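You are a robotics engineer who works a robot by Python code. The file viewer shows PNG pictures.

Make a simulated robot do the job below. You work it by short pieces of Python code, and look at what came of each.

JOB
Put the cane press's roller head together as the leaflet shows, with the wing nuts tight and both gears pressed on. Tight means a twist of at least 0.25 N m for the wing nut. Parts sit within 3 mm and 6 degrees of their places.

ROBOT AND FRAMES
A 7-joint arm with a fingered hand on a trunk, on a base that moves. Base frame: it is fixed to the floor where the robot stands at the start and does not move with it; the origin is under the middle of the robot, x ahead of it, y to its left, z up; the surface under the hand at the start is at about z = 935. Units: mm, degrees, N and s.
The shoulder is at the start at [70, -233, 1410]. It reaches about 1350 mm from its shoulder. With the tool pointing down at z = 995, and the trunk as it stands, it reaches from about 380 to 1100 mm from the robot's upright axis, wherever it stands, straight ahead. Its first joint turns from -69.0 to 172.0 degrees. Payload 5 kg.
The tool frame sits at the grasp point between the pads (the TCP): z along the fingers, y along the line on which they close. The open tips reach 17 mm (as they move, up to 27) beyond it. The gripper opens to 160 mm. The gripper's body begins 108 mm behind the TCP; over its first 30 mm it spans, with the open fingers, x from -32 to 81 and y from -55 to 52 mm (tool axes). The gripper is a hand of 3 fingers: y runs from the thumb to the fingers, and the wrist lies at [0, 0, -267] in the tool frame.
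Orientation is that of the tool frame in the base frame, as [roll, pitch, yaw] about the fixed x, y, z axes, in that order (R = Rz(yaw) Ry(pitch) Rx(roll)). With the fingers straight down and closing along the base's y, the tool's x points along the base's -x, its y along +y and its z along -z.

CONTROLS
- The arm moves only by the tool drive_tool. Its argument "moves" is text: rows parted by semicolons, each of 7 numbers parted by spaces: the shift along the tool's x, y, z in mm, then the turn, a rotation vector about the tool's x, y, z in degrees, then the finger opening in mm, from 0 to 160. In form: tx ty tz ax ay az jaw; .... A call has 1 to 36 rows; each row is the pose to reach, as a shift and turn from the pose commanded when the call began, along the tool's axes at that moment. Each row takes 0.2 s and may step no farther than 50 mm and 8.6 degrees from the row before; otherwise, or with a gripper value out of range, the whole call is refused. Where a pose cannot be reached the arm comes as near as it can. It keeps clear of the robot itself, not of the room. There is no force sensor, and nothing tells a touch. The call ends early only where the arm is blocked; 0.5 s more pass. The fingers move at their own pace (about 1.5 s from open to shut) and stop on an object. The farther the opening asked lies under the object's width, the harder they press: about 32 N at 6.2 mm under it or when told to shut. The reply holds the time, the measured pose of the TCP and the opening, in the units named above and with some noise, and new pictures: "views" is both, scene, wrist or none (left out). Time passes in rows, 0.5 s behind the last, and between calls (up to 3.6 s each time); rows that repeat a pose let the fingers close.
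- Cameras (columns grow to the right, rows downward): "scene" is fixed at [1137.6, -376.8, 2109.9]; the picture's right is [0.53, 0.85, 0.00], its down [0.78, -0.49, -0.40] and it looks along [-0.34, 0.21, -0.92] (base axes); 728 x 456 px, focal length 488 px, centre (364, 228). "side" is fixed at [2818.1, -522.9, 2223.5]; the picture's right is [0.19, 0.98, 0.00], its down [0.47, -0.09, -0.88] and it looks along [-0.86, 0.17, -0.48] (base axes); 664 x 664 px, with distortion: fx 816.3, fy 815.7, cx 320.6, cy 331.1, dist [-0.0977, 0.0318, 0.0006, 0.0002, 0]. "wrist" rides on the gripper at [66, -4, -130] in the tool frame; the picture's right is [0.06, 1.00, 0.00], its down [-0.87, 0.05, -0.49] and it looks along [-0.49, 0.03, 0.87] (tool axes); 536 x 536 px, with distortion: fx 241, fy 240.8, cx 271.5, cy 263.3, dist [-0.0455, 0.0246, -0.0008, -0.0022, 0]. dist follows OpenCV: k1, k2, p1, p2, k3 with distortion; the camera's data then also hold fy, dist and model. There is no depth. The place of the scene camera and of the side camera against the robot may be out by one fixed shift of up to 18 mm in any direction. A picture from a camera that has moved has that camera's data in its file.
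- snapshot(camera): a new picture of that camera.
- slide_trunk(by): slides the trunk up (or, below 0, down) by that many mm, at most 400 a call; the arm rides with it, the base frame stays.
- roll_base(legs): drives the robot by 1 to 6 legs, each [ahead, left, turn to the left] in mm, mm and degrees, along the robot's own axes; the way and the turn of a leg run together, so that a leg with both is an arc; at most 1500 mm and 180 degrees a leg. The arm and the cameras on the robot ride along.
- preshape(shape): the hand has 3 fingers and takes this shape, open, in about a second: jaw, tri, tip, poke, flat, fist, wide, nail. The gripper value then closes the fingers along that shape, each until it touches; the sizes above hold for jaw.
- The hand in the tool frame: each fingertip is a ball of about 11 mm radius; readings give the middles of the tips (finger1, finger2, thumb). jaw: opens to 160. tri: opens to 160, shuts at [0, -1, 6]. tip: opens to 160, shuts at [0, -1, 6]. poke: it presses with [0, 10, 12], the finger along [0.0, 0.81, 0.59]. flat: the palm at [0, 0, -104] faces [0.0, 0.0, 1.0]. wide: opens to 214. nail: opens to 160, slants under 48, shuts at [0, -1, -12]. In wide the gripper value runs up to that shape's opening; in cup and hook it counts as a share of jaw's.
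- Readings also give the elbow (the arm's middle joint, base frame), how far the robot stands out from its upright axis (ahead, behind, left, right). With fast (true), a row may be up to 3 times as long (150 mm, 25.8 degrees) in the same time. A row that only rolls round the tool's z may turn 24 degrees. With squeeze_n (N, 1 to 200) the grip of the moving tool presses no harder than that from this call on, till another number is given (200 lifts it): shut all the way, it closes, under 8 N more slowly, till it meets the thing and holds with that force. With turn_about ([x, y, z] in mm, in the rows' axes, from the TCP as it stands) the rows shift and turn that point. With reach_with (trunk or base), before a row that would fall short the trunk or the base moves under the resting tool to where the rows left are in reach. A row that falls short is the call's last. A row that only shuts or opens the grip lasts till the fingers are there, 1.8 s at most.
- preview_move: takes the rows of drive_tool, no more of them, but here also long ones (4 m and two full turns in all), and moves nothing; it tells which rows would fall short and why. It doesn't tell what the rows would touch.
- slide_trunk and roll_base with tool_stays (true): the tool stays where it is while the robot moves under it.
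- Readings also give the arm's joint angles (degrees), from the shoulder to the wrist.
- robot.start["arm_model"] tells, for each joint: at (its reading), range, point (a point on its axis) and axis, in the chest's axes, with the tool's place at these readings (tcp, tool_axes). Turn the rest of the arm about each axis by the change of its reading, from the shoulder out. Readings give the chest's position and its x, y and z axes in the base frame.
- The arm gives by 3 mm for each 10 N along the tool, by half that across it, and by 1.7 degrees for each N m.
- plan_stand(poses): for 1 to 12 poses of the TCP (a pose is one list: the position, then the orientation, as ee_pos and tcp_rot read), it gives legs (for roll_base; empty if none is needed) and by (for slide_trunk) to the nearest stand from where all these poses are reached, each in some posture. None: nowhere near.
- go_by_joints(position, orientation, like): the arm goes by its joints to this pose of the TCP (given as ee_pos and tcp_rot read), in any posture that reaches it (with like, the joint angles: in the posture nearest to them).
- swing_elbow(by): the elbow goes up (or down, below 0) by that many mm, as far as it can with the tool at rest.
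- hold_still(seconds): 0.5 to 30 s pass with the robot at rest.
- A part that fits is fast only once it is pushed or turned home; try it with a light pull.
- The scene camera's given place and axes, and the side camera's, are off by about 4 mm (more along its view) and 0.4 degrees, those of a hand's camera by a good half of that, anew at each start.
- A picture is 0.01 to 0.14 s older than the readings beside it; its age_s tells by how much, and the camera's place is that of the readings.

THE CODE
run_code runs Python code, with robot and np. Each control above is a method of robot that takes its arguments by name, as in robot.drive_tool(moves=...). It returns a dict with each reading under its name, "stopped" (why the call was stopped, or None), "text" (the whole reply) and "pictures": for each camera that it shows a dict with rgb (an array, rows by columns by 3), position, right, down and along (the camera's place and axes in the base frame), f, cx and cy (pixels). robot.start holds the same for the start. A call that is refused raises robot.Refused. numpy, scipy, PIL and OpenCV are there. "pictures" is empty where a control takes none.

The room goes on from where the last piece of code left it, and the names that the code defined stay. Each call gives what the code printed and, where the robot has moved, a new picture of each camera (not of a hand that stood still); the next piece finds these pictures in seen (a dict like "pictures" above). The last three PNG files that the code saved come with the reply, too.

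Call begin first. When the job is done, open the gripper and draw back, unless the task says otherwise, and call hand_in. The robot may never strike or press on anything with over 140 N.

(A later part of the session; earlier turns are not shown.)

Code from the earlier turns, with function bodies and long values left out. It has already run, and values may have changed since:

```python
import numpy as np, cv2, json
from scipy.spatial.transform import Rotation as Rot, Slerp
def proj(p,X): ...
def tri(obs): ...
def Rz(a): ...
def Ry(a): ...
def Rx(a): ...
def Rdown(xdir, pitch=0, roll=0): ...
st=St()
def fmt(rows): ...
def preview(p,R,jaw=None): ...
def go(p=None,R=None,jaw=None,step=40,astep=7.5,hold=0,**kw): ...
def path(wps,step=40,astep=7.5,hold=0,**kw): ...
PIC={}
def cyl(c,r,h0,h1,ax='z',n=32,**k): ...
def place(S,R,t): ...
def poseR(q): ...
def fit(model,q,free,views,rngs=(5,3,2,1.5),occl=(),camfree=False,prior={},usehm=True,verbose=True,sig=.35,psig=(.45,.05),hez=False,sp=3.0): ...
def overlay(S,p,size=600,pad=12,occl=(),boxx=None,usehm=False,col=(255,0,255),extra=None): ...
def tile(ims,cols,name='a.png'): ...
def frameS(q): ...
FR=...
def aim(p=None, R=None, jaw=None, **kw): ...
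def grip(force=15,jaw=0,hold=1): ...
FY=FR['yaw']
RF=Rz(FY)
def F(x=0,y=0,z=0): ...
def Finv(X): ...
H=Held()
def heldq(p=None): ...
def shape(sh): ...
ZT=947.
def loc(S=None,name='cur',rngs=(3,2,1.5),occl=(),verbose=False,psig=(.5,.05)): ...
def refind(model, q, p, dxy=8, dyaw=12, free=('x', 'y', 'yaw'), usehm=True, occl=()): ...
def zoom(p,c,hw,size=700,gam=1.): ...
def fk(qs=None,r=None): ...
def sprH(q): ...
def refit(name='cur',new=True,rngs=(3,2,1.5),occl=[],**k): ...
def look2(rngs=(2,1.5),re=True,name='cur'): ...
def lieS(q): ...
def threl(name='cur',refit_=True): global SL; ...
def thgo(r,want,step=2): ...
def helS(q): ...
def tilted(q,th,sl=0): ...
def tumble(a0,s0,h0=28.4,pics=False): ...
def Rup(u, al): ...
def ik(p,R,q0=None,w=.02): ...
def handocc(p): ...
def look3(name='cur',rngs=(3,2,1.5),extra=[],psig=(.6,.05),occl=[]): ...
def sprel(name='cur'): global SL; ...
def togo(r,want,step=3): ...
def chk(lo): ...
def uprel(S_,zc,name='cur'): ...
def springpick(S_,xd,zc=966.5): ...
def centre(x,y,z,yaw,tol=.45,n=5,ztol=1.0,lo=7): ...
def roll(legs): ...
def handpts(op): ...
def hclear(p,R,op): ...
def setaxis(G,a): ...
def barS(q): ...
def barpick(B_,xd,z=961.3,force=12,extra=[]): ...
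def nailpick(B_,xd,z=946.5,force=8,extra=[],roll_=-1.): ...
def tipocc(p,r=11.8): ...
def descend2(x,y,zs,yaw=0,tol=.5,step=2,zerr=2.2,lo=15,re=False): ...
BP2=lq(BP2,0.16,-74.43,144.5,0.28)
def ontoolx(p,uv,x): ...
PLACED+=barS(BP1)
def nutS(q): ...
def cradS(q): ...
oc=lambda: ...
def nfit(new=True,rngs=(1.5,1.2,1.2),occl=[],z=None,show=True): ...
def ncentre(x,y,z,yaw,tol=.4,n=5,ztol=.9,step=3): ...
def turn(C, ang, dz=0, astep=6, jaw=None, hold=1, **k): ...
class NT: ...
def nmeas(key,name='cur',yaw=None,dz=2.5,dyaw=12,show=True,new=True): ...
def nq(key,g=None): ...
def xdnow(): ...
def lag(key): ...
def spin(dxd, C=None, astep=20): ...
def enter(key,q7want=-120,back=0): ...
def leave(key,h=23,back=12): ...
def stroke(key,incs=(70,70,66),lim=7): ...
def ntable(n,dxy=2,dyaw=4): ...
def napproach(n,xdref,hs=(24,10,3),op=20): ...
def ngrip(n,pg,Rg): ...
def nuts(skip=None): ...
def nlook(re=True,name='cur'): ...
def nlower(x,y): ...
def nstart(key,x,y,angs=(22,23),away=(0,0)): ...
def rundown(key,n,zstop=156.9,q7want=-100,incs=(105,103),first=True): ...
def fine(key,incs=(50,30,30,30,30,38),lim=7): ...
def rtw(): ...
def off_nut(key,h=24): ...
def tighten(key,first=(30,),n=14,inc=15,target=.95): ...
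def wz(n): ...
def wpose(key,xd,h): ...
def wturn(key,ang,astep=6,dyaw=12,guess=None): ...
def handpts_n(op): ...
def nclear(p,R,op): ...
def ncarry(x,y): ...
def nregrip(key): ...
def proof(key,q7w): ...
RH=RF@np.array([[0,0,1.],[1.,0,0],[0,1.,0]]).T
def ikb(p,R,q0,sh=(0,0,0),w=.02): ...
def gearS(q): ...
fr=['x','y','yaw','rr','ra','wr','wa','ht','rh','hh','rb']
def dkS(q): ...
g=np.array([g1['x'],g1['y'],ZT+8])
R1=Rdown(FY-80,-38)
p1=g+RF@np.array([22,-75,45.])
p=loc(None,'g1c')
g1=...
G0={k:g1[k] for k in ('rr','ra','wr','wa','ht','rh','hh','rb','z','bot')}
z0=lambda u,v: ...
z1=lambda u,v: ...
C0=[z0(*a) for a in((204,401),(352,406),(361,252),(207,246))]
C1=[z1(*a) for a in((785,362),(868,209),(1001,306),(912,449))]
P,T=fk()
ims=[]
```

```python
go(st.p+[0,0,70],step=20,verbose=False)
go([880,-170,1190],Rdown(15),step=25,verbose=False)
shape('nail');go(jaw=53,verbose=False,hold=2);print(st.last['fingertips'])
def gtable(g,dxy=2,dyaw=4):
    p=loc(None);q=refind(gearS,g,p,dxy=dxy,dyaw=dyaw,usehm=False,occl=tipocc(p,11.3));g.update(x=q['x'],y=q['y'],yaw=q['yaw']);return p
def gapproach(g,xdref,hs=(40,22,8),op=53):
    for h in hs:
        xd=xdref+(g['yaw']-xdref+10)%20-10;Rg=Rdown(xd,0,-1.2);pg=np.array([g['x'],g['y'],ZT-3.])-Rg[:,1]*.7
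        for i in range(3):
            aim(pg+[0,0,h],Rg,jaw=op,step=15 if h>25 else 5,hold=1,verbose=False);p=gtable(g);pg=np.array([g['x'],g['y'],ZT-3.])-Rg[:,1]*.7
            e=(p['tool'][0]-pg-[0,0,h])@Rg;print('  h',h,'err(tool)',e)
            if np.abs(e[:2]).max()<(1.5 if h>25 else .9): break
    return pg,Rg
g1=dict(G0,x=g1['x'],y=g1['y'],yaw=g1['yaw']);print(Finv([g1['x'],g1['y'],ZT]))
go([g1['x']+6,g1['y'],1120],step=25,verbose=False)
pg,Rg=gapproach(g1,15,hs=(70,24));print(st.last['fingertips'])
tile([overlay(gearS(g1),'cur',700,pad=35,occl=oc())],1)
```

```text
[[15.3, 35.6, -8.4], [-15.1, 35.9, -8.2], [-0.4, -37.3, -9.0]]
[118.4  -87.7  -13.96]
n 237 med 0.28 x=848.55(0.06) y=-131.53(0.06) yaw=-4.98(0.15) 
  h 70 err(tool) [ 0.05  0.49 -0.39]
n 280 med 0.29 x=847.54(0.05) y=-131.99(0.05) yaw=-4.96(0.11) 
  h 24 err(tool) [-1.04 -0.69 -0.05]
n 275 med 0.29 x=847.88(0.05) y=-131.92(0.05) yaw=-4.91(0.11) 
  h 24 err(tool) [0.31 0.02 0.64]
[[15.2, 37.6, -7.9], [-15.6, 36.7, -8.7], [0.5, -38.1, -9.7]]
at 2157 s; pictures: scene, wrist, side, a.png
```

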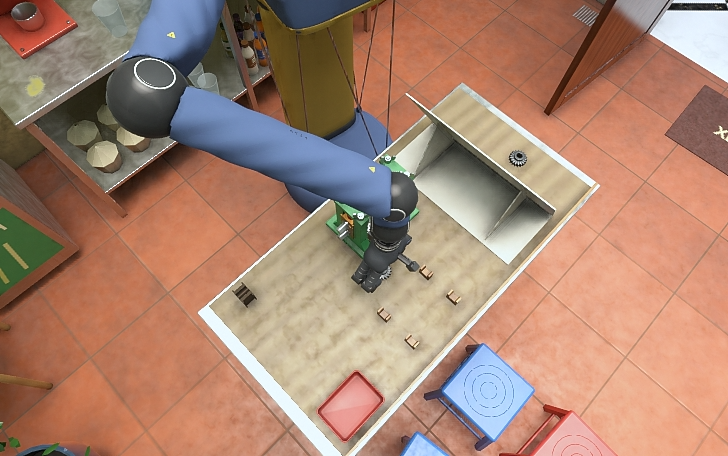

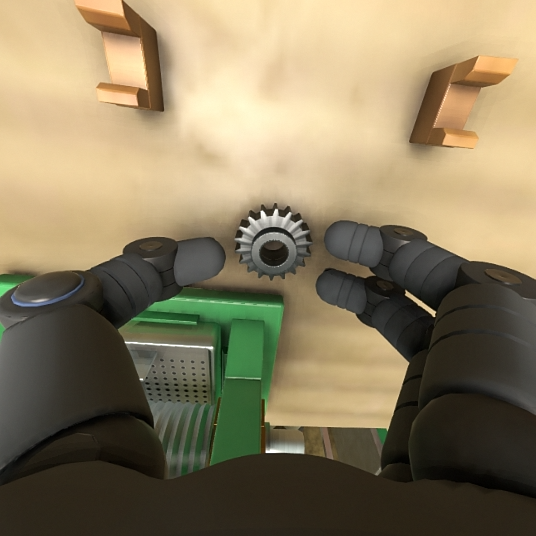

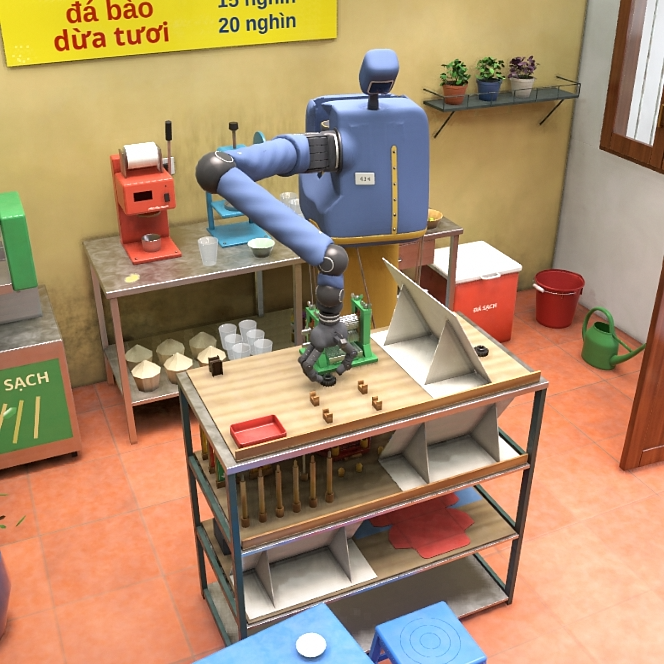

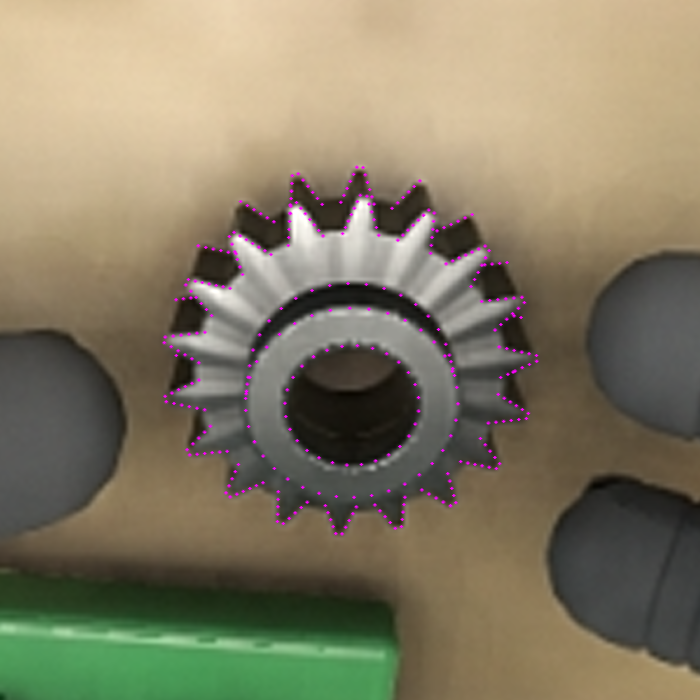

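```python
def gfit(new=True,rngs=(1.5,1.2),occl=[],show=True,zp=.6):
    p=loc(None) if new else PIC['cur'];pt,Rt=p['tool'];D=np.diag([-1.,1,-1])
    def mk(g): return place(gearS(dict(G0,x=0,y=0,z=0,yaw=0)),Rt@D@Rz(g['yaw'])@Ry(g['ry'])@Rx(g['rx']),pt+Rt@[g['x'],g['y'],g['z']])
    e=Rot.from_matrix(D@H.G[1]).as_euler('ZYX',degrees=True)
    g=dict(x=H.G[0][0],y=H.G[0][1],z=H.G[0][2],yaw=e[0],ry=e[1],rx=e[2])
    g=fit(mk,g,['x','y','z','yaw','rx','ry'],[p],rngs=rngs,prior=dict(x=1.5,y=1.5,z=zp,yaw=3,rx=3,ry=3),usehm=False,sp=1.,occl=tipocc(p,11.3)+occl,verbose=False)
    H.G=(np.array([g['x'],g['y'],g['z']]),D@Rz(g['yaw'])@Ry(g['ry'])@Rx(g['rx']))
    if show: print(' G',H.G[0],'yaw %.1f rx %.1f ry %.1f'%(g['yaw'],g['rx'],g['ry']),'open',st.last['opening'],'tipz',p['tips'][:,2])
    gfit.S=mk(g);return gfit.S
def ggrip(g,xdref,force=14):
    pg,Rg=gapproach(g,xdref,hs=(12,6))
    aim(pg+[0,0,4],Rg,jaw=48.5,step=2,hold=2,verbose=False);print(st.last['fingertips'])
    aim(pg+[0,0,-2.5],Rg,step=1.5,hold=1,verbose=False);p=gtable(g);pt,Rt=p['tool'];print('pressed: tcp',pt,'cmd',st.p[2],'tips above table',(p['tips']@Rt.T+pt)[:,2]-ZT)
    grip(force);p=gtable(g);pt,Rt=p['tool'];a=overlay(gearS(g),'cur',600,pad=25,occl=oc())
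    H.model=gearS;H.dims=dict(G0);H.G=(Rt.T@(np.array([g['x'],g['y'],ZT])-pt),Rt.T@poseR(g));print('G at table',H.G[0])
    go(st.p+[0,0,8],step=2,verbose=False,hold=1);chk(38);gfit(rngs=(2,1.5,1.2),zp=1.5)
    p0=st.p.copy();path([(p0+[0,0,10],st.R,0),(p0,st.R,0),(p0+[0,0,10],st.R,0),(p0,st.R,0)],step=12,verbose=False,hold=1);chk(38);S=gfit(zp=1.5)
    tile([a,overlay(S,'cur',600,pad=25,occl=oc())],2)
ggrip(g1,15)
```

```text
n 281 med 0.27 x=848.68(0.04) y=-131.73(0.04) yaw=-4.94(0.10) 
  h 12 err(tool) [-0.81  0.39  0.25]
n 275 med 0.29 x=847.43(0.04) y=-132.45(0.04) yaw=-4.93(0.10) 
  h 6 err(tool) [ 0.27  0.35 -0.55]
[[15.4, 33.9, -10.6], [-14.7, 33.9, -11.7], [-0.7, -35.2, -13.7]]
n 280 med 0.40 x=847.95(0.04) y=-132.21(0.05) yaw=-4.91(0.11) 
pressed: tcp [ 849.06 -130.36  944.12] cmd 941.4111994682918 tips above table [ 8.87  9.43 10.17]
grip: open 37.6 tips [ 14.8  27.7 -11.2 -14.7  29.4 -10.6  -0.8 -31.  -13.3] pos err [-0.9  -1.65  2.29]
n 251 med 0.37 x=848.06(0.05) y=-132.25(0.05) yaw=-4.95(0.11) 
G at table [-1.    1.44 -3.15]
Traceback (most recent call last):
  File "code250", line 19, in <module>
    ggrip(g1,15)
    ~~~~~^^^^^^^
  File "code250", line 16, in ggrip
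    go(st.p+[0,0,8],step=2,verbose=False,hold=1);chk(38);gfit(rngs=(2,1.5,1.2),zp=1.5)
                                                 ~~~^^^^
  File "code144", line 3, in chk
    if st.last['opening']<lo: raise Exception('grip lost: opening %.1f'%st.last['opening'])
                              ^^^^^^^^^^^^^^^^^^^^^^^^^^^^^^^^^^^^^^^^^^^^^^^^^^^^^^^^^^^^^
Exception: grip lost: opening 35.5
at 2163 s; pictures: scene, wrist, side
```

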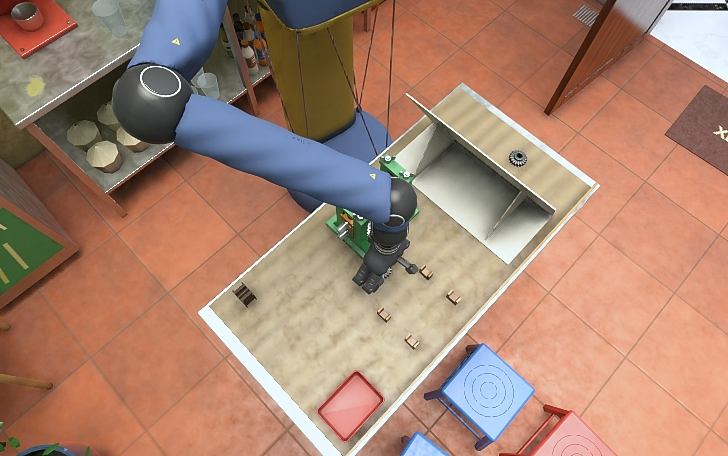

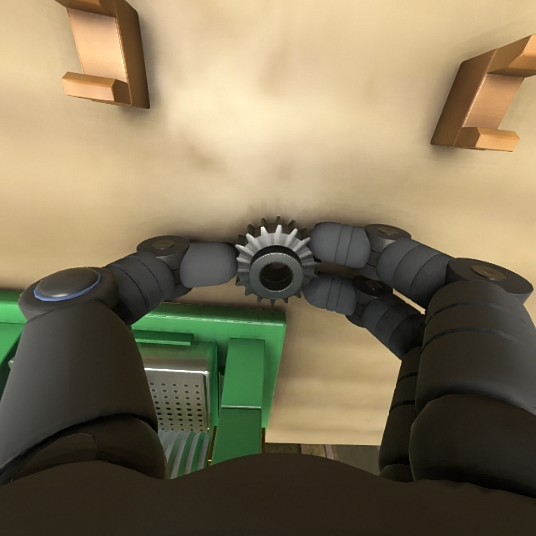

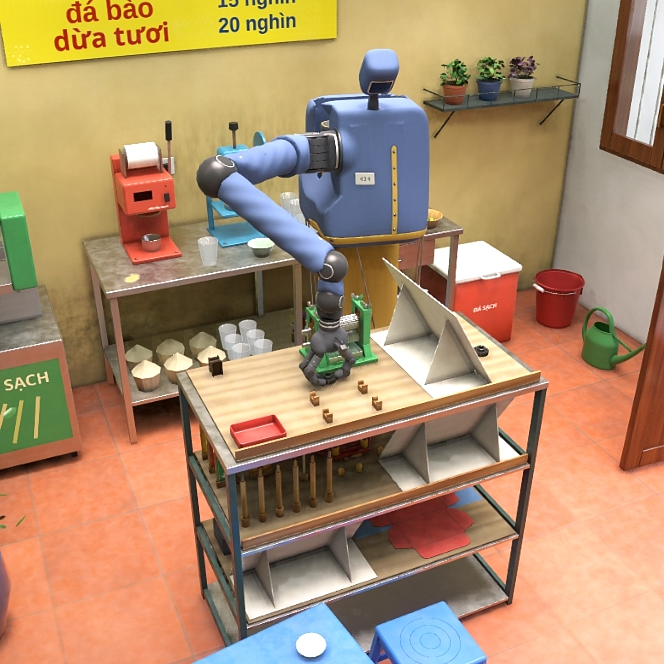

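```python
gfit(rngs=(2,1.5,1.2),zp=1.5);gfit(False,zp=1.5)
p0=st.p.copy();path([(p0+[0,0,10],st.R,0),(p0,st.R,0),(p0+[0,0,10],st.R,0),(p0,st.R,0)],step=12,verbose=False,hold=1);chk(32);S=gfit(zp=1.5)
r=robot.hold_still(seconds=10);st.last=r;S=gfit(zp=1.5);print(heldq()['z'],st.last['fingertips'])
tile([overlay(S,'cur',800,pad=25,occl=oc())],1)
```

```text
G [-0.57  1.27 -4.73] yaw 159.3 rx 0.9 ry 0.6 open 35.5 tipz [-12.5 -12.2 -13.5]
 G [-0.48  1.26 -4.88] yaw 159.3 rx 0.9 ry 0.6 open 35.5 tipz [-12.5 -12.2 -13.5]
 G [-0.48  1.27 -4.85] yaw 159.3 rx 0.9 ry 0.5 open 35.5 tipz [-12.5 -12.2 -13.5]
 G [-0.42  1.49 -4.91] yaw 159.5 rx 1.6 ry 0.8 open 35.1 tipz [-12.5 -10.7 -13.5]
953.7435313513888 [[14.6, 28.0, -12.5], [-16.0, 28.7, -10.7], [-0.4, -29.7, -13.5]]
at 2174 s; pictures: scene, wrist, side, a.png
```

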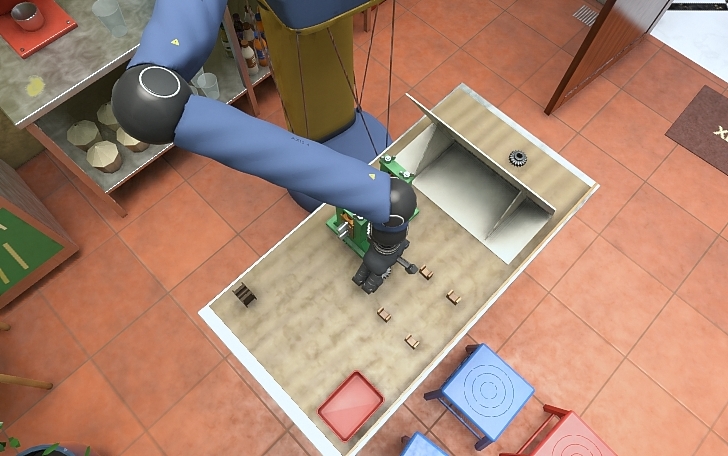

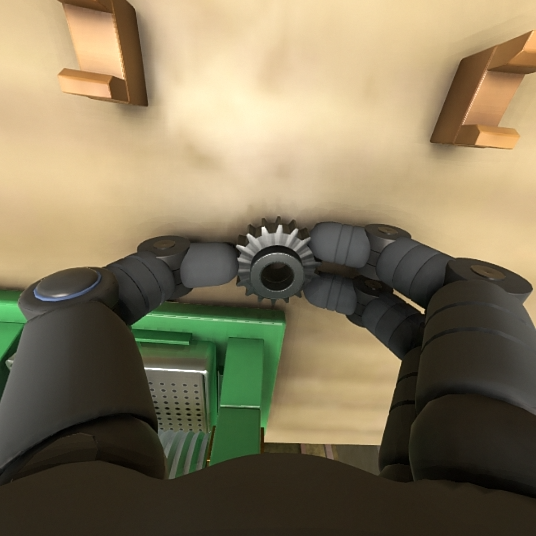

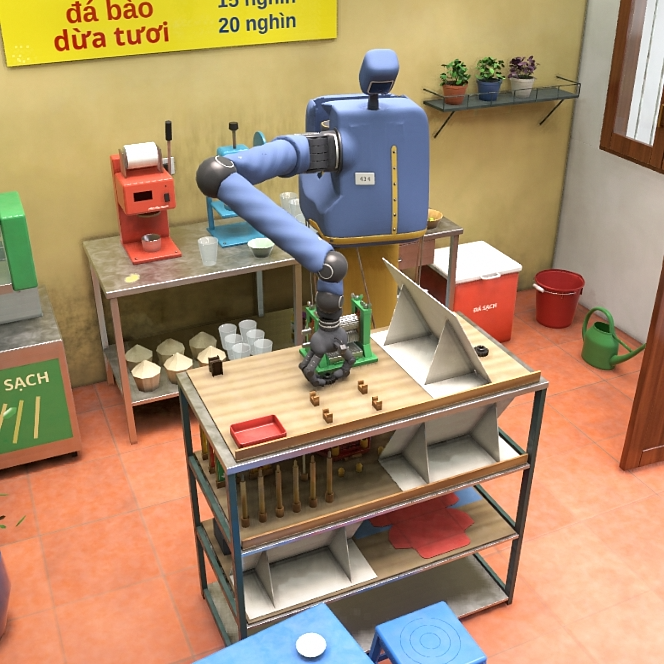

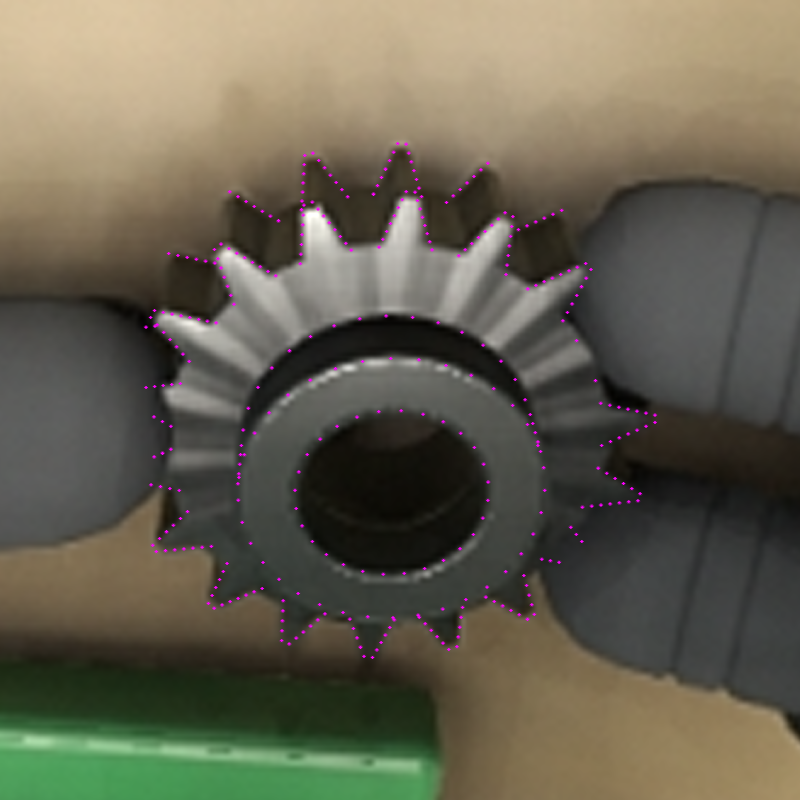

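```python
go(st.p+RF@np.array([4,0,55.]),step=12,verbose=False);chk(32)
go(F(110,-235,70),step=20,verbose=False);chk(32)
turn(st.p.copy(),xdnow()-(FY+90-360),astep=8);chk(32);print(st.last['joint angles'],xdnow())
def Rlev(pitch): return Rdown(FY+90,pitch)
print(np.abs(Rlev(90)-RH).max())
way=[(F(80,-215,100),Rlev(30),0),(F(40,-195,125),Rlev(60),0),(F(0,-175,135),Rlev(90),0)]
print(robot.preview_move(moves=fmt(way))['text'])
DK=(np.array([-92,-386,-14.]),np.array([-48,-352,33.]))
def boxd(X,b): return np.linalg.norm(np.maximum(np.maximum(b[0]-X,X-b[1]),0),axis=-1)
def armclear(qs=None,show=True):
    P,T=fk(qs);Q=np.array([Finv(x) for x in P]);o={}
    for nm,a,b,r in(('fore',3,4,48),('link',4,5,39),('neck',5,6,39)):
        X=Q[a]+np.linspace(0,1,30)[:,None]*(Q[b]-Q[a]);o[nm]=(round(boxd(X,DK).min()-r),round(X[:,2].min()+14-r))
    if show: print('clearance (dark block, table)',o,'P4',Q[4].round(),'elbow',Q[3].round(),'q',np.round(st.last['joint angles'] if qs is None else qs))
    return o
q0=None
for p_,R_,_ in way+[(F(0,-125,99.7),RH,0),(F(0,-125,53.7),RH,0),(F(0,-100,53.7),RH,0)]:
    q0,e=ik(p_,R_,q0);armclear(q0)
```

```text
[105.7, 51.7, -118.2, 91.4, -72.8, 8.2, 116.1] 102.64225811574717
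2.220446049250313e-16
every row is in reach
fingertips at the last pose, as now bent (base frame): [[779.0, -252.0, 1111.0], [780.0, -252.0, 1081.0], [723.0, -265.0, 1095.0]]
clearance (dark block, table) {'fore': (358, 390), 'link': (285, 306), 'neck': (244, 258)} P4 [  66. -338.  424.] elbow [-350. -373.  511.] q [ 102.   58. -114.   82.  -70.   37.  105.]
clearance (dark block, table) {'fore': (281, 318), 'link': (206, 233), 'neck': (178, 206)} P4 [  29. -416.  352.] elbow [-379. -387.  470.] q [  95.   61. -112.   76.  -67.   66.   97.]
clearance (dark block, table) {'fore': (159, 195), 'link': (87, 110), 'neck': (74, 110)} P4 [  -6. -437.  229.] elbow [-390. -388.  406.] q [  82.   62. -108.   73.  -61.   93.   94.]
clearance (dark block, table) {'fore': (116, 159), 'link': (44, 75), 'neck': (43, 75)} P4 [ -13. -401.  193.] elbow [-409. -385.  349.] q [ 68.  62. -90.  77. -61.  84.  98.]
clearance (dark block, table) {'fore': (73, 113), 'link': (14, 29), 'neck': (13, 29)} P4 [  -9. -398.  147.] elbow [-389. -376.  338.] q [ 68.  60. -95.  74. -58.  86.  96.]
clearance (dark block, table) {'fore': (70, 112), 'link': (13, 29), 'neck': (13, 29)} P4 [ -14. -380.  146.] elbow [-403. -376.  319.] q [ 63.  61. -87.  77. -57.  82.  99.]
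at 2185 s; pictures: scene, wrist, side
```

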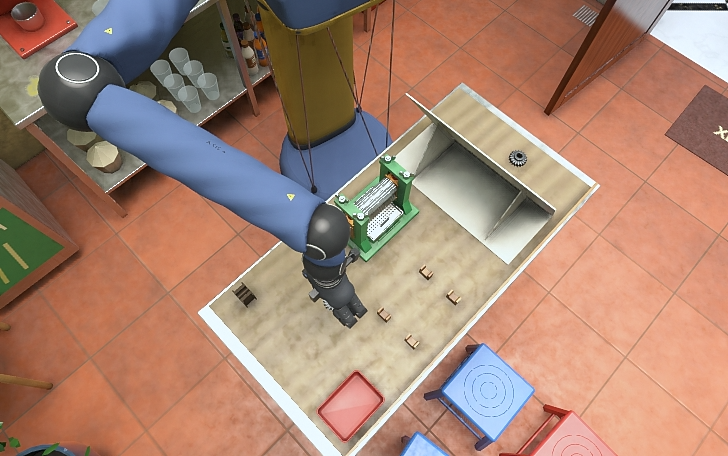

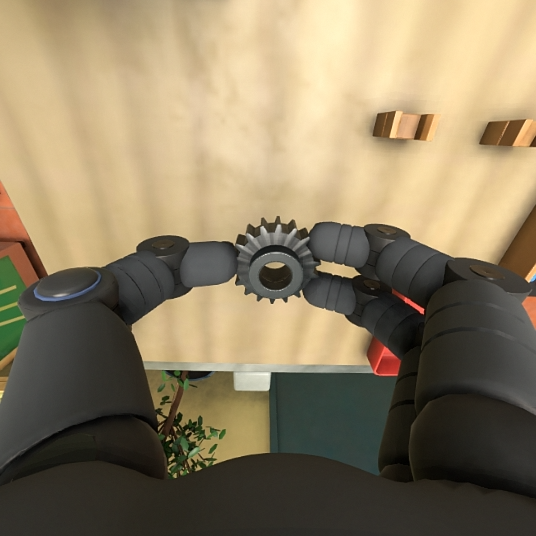

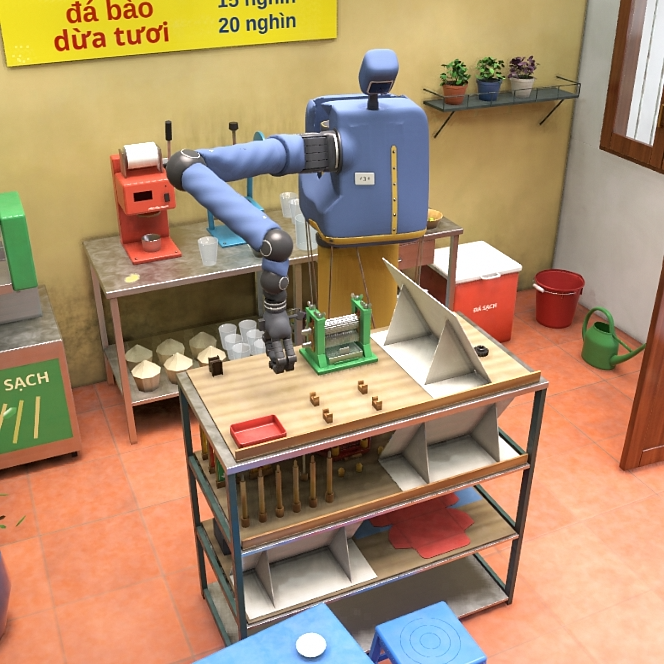

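```python
path(way[:2],step=15,astep=5,verbose=False);chk(32);armclear()
path(way[2:],step=15,astep=4,verbose=False,hold=1);chk(32);armclear()
go(F(0,-170,108),step=10,verbose=False,hold=1);armclear()
p=look3(occl=nuts());print(Finv(p['tool'][0]),look3.d@RF);S=gfit(False)
tile([overlay(frameS(FR)+S+nuts(),'cur',900,occl=PLACED+handocc(p),pad=10)],1)
```

```text
clearance (dark block, table) {'fore': (285, 323), 'link': (208, 239), 'neck': (180, 211)} P4 [  21. -418.  357.] elbow [-390. -393.  466.] q [  93.   62. -108.   78.  -68.   64.   97.]
clearance (dark block, table) {'fore': (164, 201), 'link': (88, 116), 'neck': (75, 115)} P4 [  -6. -437.  235.] elbow [-392. -391.  409.] q [  82.   62. -107.   74.  -66.   92.   88.]
clearance (dark block, table) {'fore': (137, 173), 'link': (64, 88), 'neck': (50, 87)} P4 [  -6. -433.  207.] elbow [-384. -386.  397.] q [  79.   61. -107.   72.  -65.   92.   88.]
[  -3.82 -171.82  108.92] [-0.58  1.21  0.45]
 G [-0.44  1.09 -4.75] yaw 159.2 rx 1.5 ry 0.4 open 34.8 tipz [-11.9 -12.4 -14. ]
at 2192 s; pictures: scene, wrist, side, a.png
```

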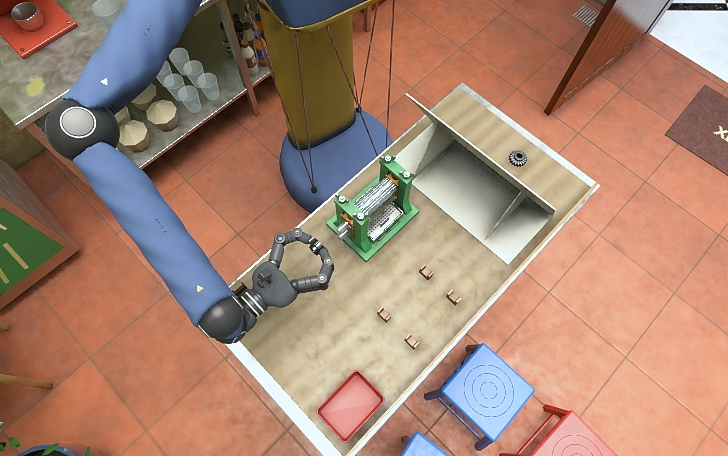

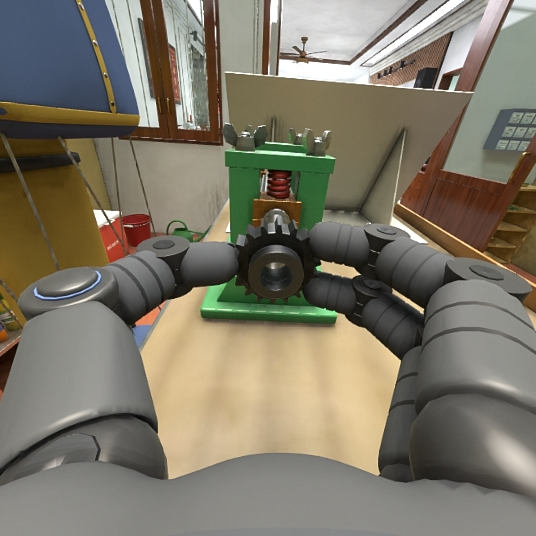

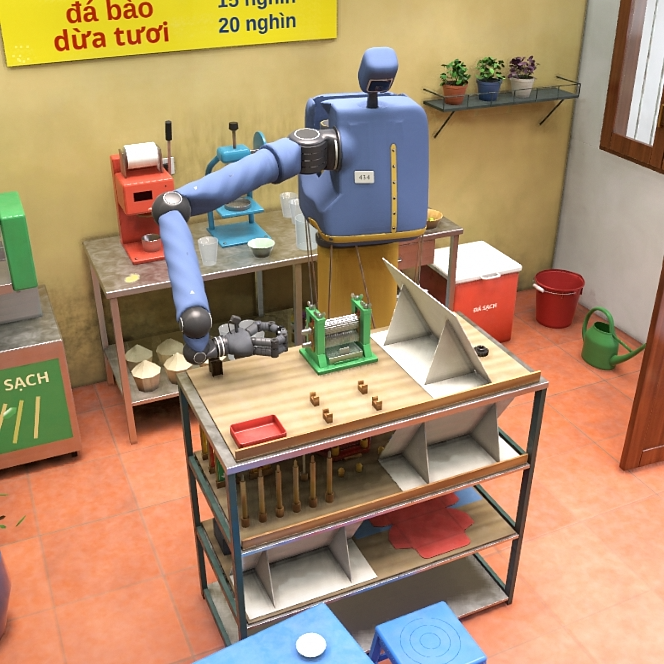

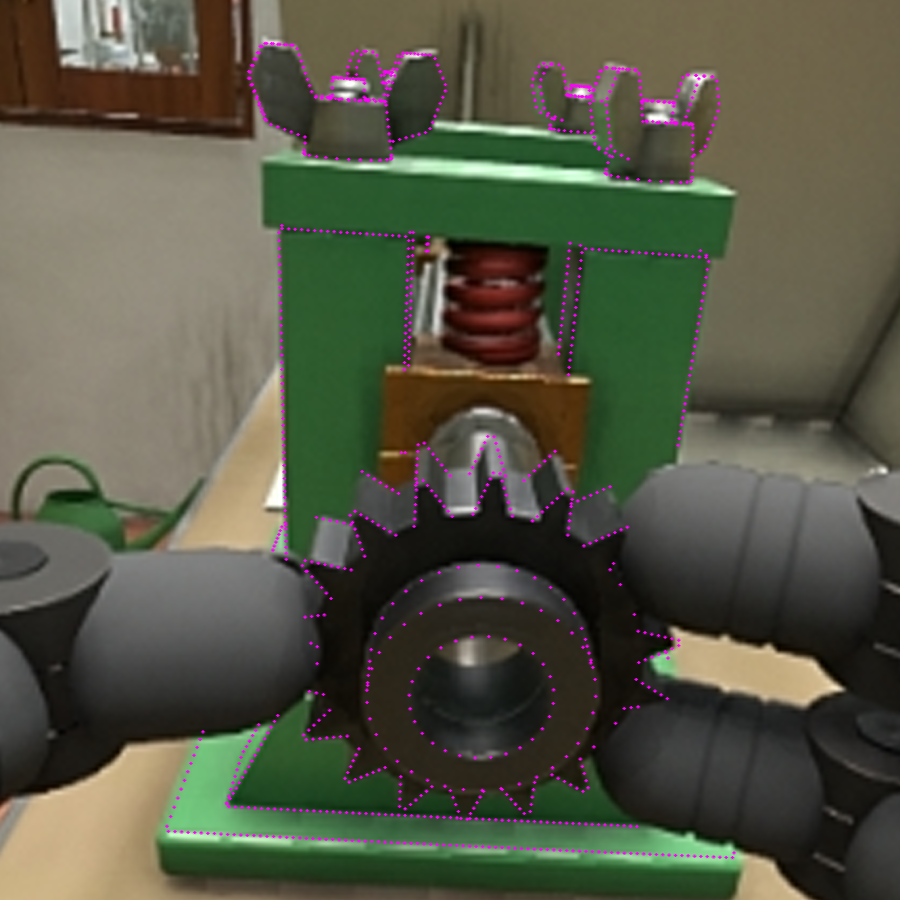

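```python
def shaftS(q):
    e=q['e'];c=(q['x'],q['z'])
    S=[cyl(c,q['r'],e+q['ch'],q['c1'],'y',caps=(1,1),n=24),cyl(c,q['re'],e,e+q['ch'],'y',caps=(1,0),sides=False,n=24),cyl(c,12,q['c1'],q['c1']+3.5,'y',caps=(1,1),n=24)]
    return place(S,RF,F(0,0,0))
SU=dict(x=.15,z=99.7,e=-119.6,c1=-96.5,r=8.,re=6.7,ch=3.);SL=dict(SU,x=0.,z=53.7,e=-118.8,c1=-95.7)
LMX=barS(BP2)[:1]
aim(F(0,-158,74),RH,step=10,verbose=False,hold=1);armclear();p=look3('su1',occl=nuts());a=zoom(p,proj(p,F(0,-112,99.7)[None])[0],35,700,gam=.7)
occ=handocc(p)+H.model(heldq(p))
q=fit(shaftS,SU,['x','z','e','re','r','ch'],['su1'],rngs=(2,1.5,1.2),usehm=False,sp=1.,occl=occ,prior=dict(x=1,z=1,e=1,re=1,r=.5,ch=1))
tile([a,overlay(shaftS(q),p,700,pad=12,occl=occ)],2)
```

```text
clearance (dark block, table) {'fore': (103, 138), 'link': (34, 53), 'neck': (24, 52)} P4 [   2. -420.  172.] elbow [-371. -378.  372.] q [  75.   59. -105.   70.  -65.   91.   86.]
n 92 med 0.22 x=0.03(0.09) z=99.62(0.13) e=-120.48(0.69) re=6.39(0.13) r=7.99(0.11) ch=2.55(0.75)
at 2193 s; pictures: scene, wrist, side, a.png
```

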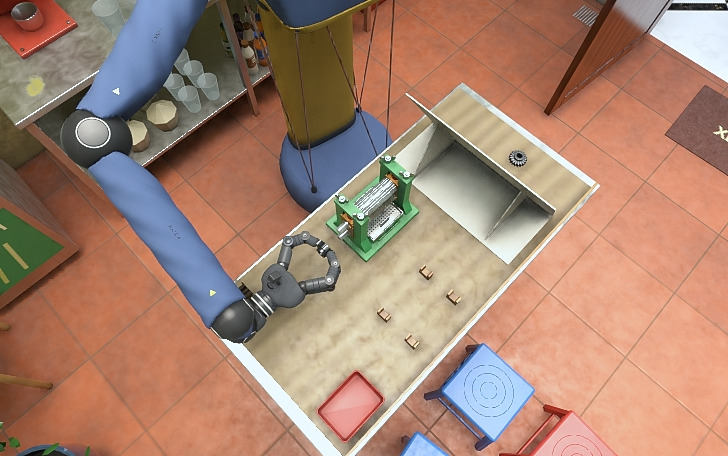

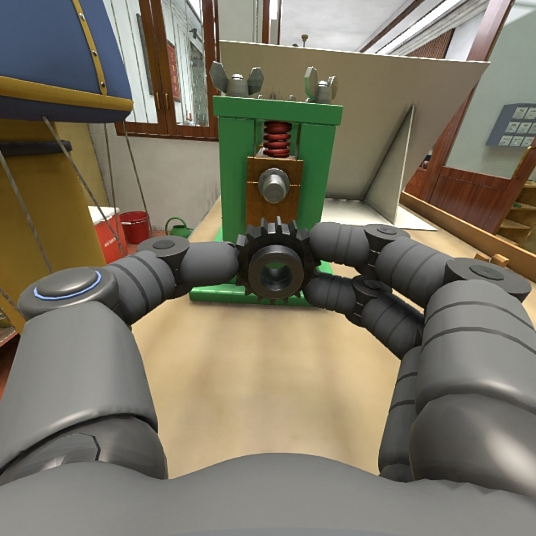

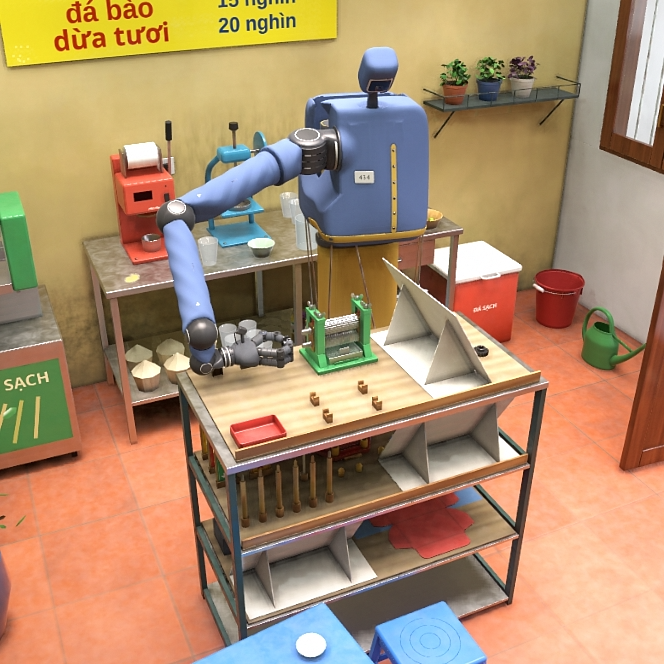

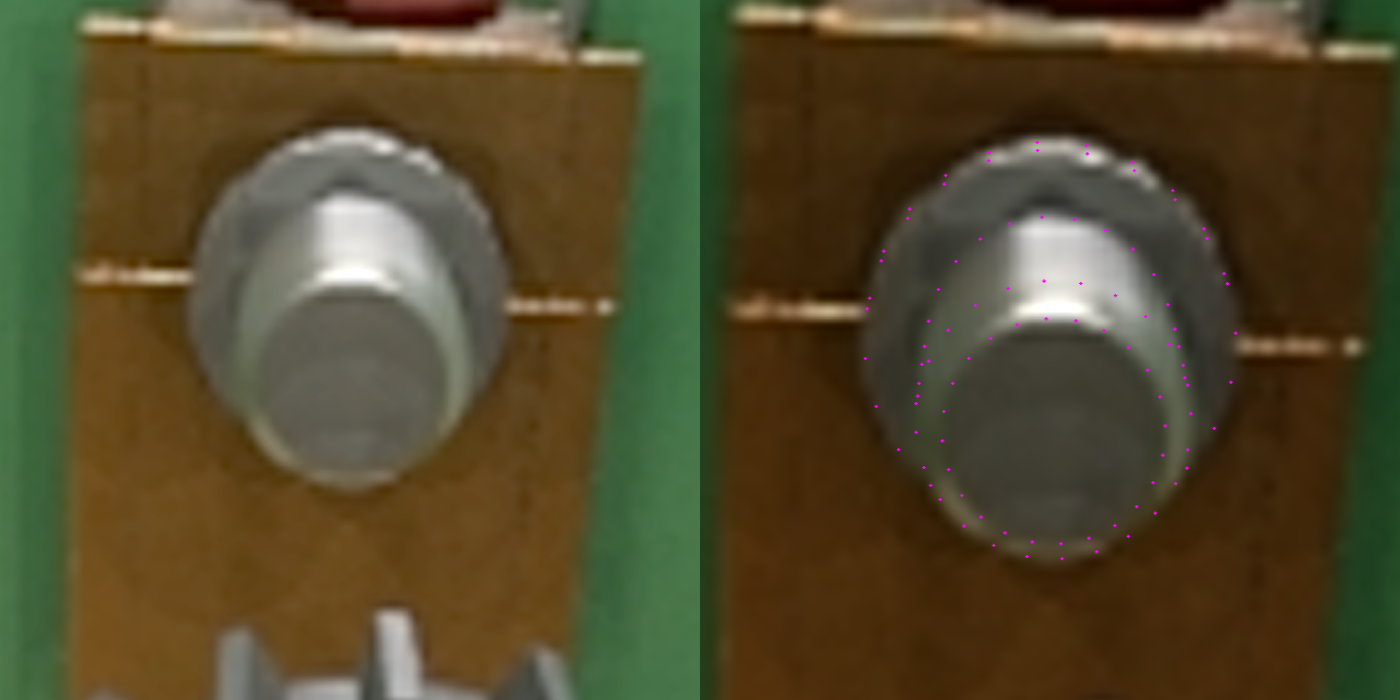

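```python
FYv=RF[:,1].copy()
def gtool(x,y,z,roll=0):
    R0=RH@Rz(roll);a=R0@H.G[1][:,2];ax=np.cross(a,-FYv);Rt=Rot.from_rotvec(ax/np.linalg.norm(ax)*np.arcsin(np.linalg.norm(ax))).as_matrix()@R0
    return F(x,y,z)-Rt@H.G[0],Rt
GEARS=[]
def glook(re=True,name='cur'):
    p=look3(name,extra=LMX,occl=nuts()+GEARS)
    if re: gfit(False,show=False)
    pt,Rt=p['tool'];H.loc=Finv(pt+Rt@H.G[0]);a=RF.T@Rt@H.G[1][:,2];H.tilt=np.degrees(np.arcsin(a[[0,2]]))
    t=RF.T@Rt@H.G[1][:,0];H.ph=np.degrees(np.arctan2(t[0],t[2]))
    print(' gear',H.loc,'tilt',H.tilt,'phase %.1f'%((H.ph+10)%20-10),'| G',H.G[0],'off',st.off@RF,'vis-read',look3.d@RF,'open',st.last['opening']);return p
def gcentre(x,y,z,roll=0,n=5,tol=.45,step=4):
    for i in range(n):
        aim(*gtool(x,y,z,roll),step=step,hold=1,verbose=False);chk(30);glook()
        if max(abs(H.loc[0]-x),abs(H.loc[2]-z))<tol and np.abs(H.tilt).max()<.7: return True
    return False
def gview(size=800,pad=15):
    p=PIC['cur'];return overlay(H.model(heldq(p)) if 0 else gfit.S,p,size,pad=pad,occl=tipocc(p))
aim(*gtool(0,-150,99.65),step=10,hold=1,verbose=False);glook()
aim(*gtool(0,-131,99.65),step=6,hold=1,verbose=False);glook()
print(gcentre(0,-123.5,99.65))
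tile([overlay(frameS(FR)+gfit.S+LMX,'cur',900,occl=PLACED+handocc(PIC['cur']),pad=10)],1)
```

```text
gear [   1.17 -150.66  100.6 ] tilt [-0.07  0.12] phase 0.9 | G [-0.49  1.14 -4.7 ] off [-2.1  -0.97  0.91] vis-read [-0.46  1.19  1.64] open 34.8
 gear [  -1.41 -131.24   99.82] tilt [-0.19  0.15] phase 0.8 | G [-0.47  1.12 -4.77] off [-3.47 -1.14  1.05] vis-read [-0.37  1.17  1.92] open 34.8
 gear [   0.62 -122.81   99.31] tilt [-0.42 -0.13] phase 0.8 | G [-0.38  1.2  -4.82] off [-2.92 -0.39  0.63] vis-read [-1.02  0.78  2.22] open 34.8
 gear [  -0.35 -123.62  100.24] tilt [ 0.02 -0.18] phase 0.7 | G [-0.38  1.2  -4.81] off [-3.27 -0.53  1.24] vis-read [0.1  0.88 2.22] open 34.8
 gear [   0.55 -123.04   99.02] tilt [-0.03  0.08] phase 0.5 | G [-0.37  1.2  -4.83] off [-2.74 -0.04  0.58] vis-read [-0.03  0.07  1.4 ] open 34.8
 gear [  -0.4  -124.08   99.98] tilt [0.14 0.13] phase 0.6 | G [-0.35  1.16 -4.89] off [-3.1  -0.56  0.88] vis-read [0.07 0.9  1.23] open 34.8
True
at 2199 s; pictures: scene, wrist, side, a.png
```

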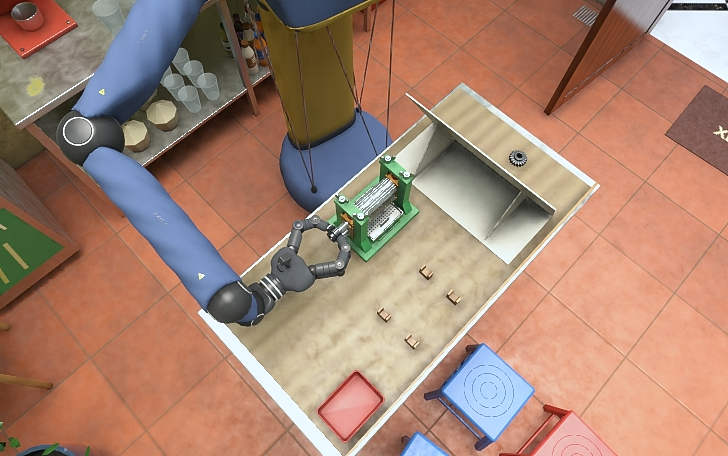

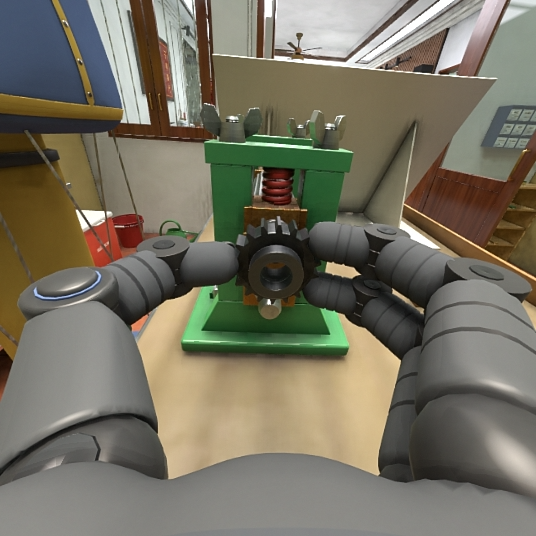

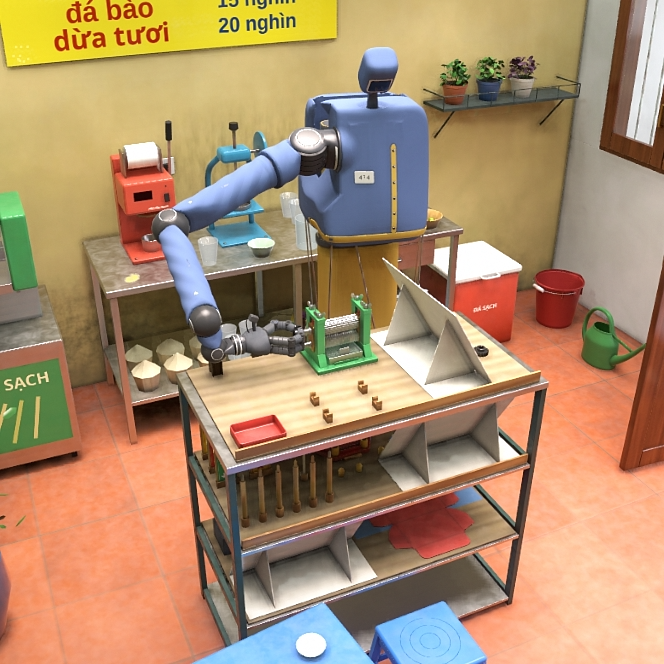

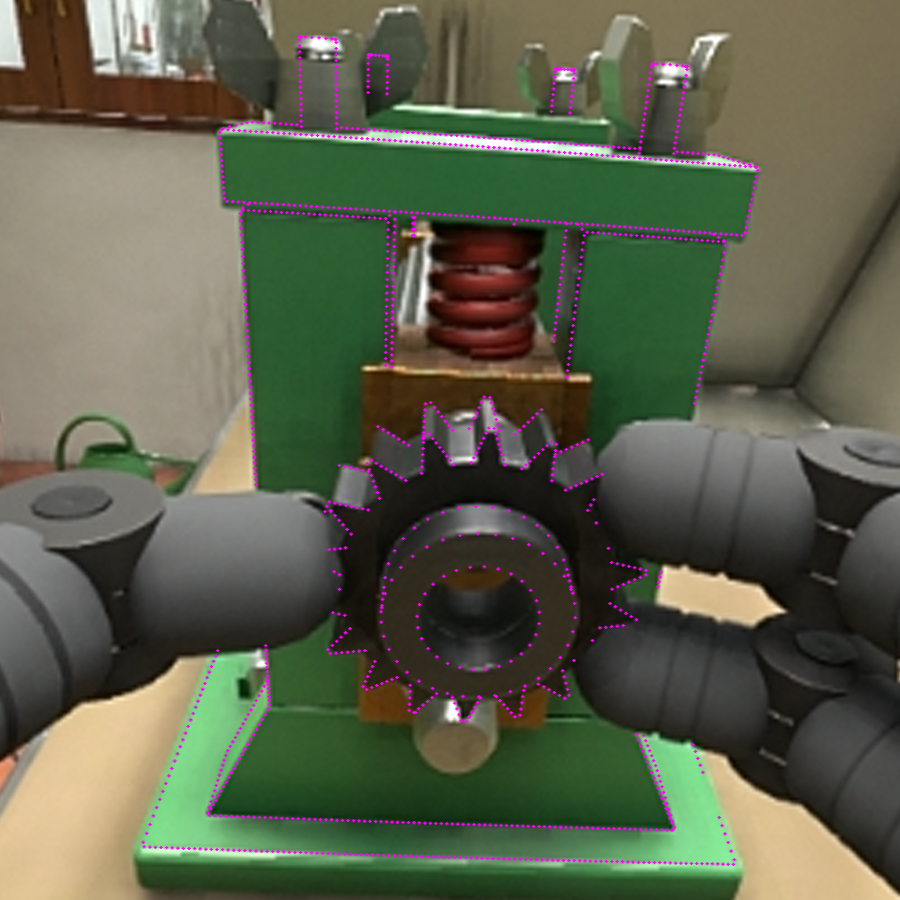

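```python
def gfeed(x,z,n,d=2.5,lim=2.0,o0=None):
    ims=[];o0=(st.off@RF)[1] if o0 is None else o0;gfeed.o0=o0
    for i in range(n):
        e=np.clip(np.array([x,z])-H.loc[[0,2]],-.6,.6)*.5
        go(st.p+RF@np.array([e[0],d,e[1]]),step=1.,hold=1,verbose=False);chk(30);glook();ims.append(zoom('cur',(274,262),55,450,gam=.7))
        if o0-(st.off@RF)[1]>lim or np.abs(H.tilt).max()>3 or H.loc[1]>-97.5: print('stop: give %.1f'%(o0-(st.off@RF)[1]));break
    tile(ims[-8:],4)
gfeed(0,99.65,12,o0=-.4)
```

```text
gear [  -0.4  -121.2   100.39] tilt [-0.14 -0.01] phase 0.4 | G [-0.29  1.22 -4.93] off [-3.35 -0.14  1.4 ] vis-read [-0.19  0.19  1.23] open 34.8
 gear [   0.2  -119.3   100.43] tilt [ 0.09 -0.05] phase 0.5 | G [-0.19  1.15 -5.08] off [-2.88 -0.6   1.63] vis-read [-0.3   1.56  1.59] open 34.8
 gear [   0.13 -117.97  100.17] tilt [ 0.2  -1.14] phase 0.7 | G [-0.1   1.23 -5.23] off [-2.92 -1.62  1.58] vis-read [-0.54  0.66  1.01] open 35.1
 gear [   0.3  -114.04  100.42] tilt [ 0.3  -0.99] phase 0.7 | G [ 0.07  1.14 -5.36] off [-2.59 -0.06  1.92] vis-read [-0.38  1.08  1.68] open 35.1
 gear [  -0.09 -112.63  100.39] tilt [ 0.13 -1.19] phase 0.7 | G [ 0.2   1.33 -5.29] off [-3.03 -1.21  2.06] vis-read [-0.92  0.84  0.97] open 35.4
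 gear [   0.04 -109.51  100.41] tilt [ 0.81 -0.92] phase 0.9 | G [ 0.12  1.17 -5.35] off [-2.79 -0.53  2.46] vis-read [-1.38  0.81  1.53] open 35.4
 gear [  -0.06 -107.42  100.48] tilt [ 0.55 -0.8 ] phase 0.8 | G [ 0.12  1.22 -5.36] off [-2.92 -0.94  2.82] vis-read [0.55 0.75 1.  ] open 35.4
 gear [  -0.18 -105.14  100.37] tilt [ 0.22 -0.52] phase 0.8 | G [ 0.25  1.14 -5.21] off [-2.98 -1.31  2.87] vis-read [-0.13  1.14  1.13] open 35.4
 gear [  -0.05 -103.1   100.37] tilt [ 0.5  -0.34] phase 1.1 | G [ 0.29  0.86 -5.34] off [-2.68 -1.64  3.13] vis-read [0.38 1.88 1.1 ] open 35.4
 gear [   0.08 -100.16  100.37] tilt [ 0.07 -0.47] phase 0.9 | G [ 0.28  1.05 -5.27] off [-2.74 -1.26  3.44] vis-read [0.15 1.79 1.18] open 35.4
 gear [ -0.04 -97.65 100.79] tilt [-0.17 -0.43] phase 1.0 | G [ 0.27  1.1  -5.16] off [-2.88 -1.36  4.18] vis-read [-0.15  0.65  0.94] open 35.3
 gear [ -0.   -97.14 100.63] tilt [-0.37 -0.44] phase 1.0 | G [ 0.25  1.25 -5.27] off [-3.   -3.24  4.34] vis-read [-0.3   0.73  1.2 ] open 35.8
stop: give 2.8
at 2210 s; pictures: scene, wrist, side, a.png
```

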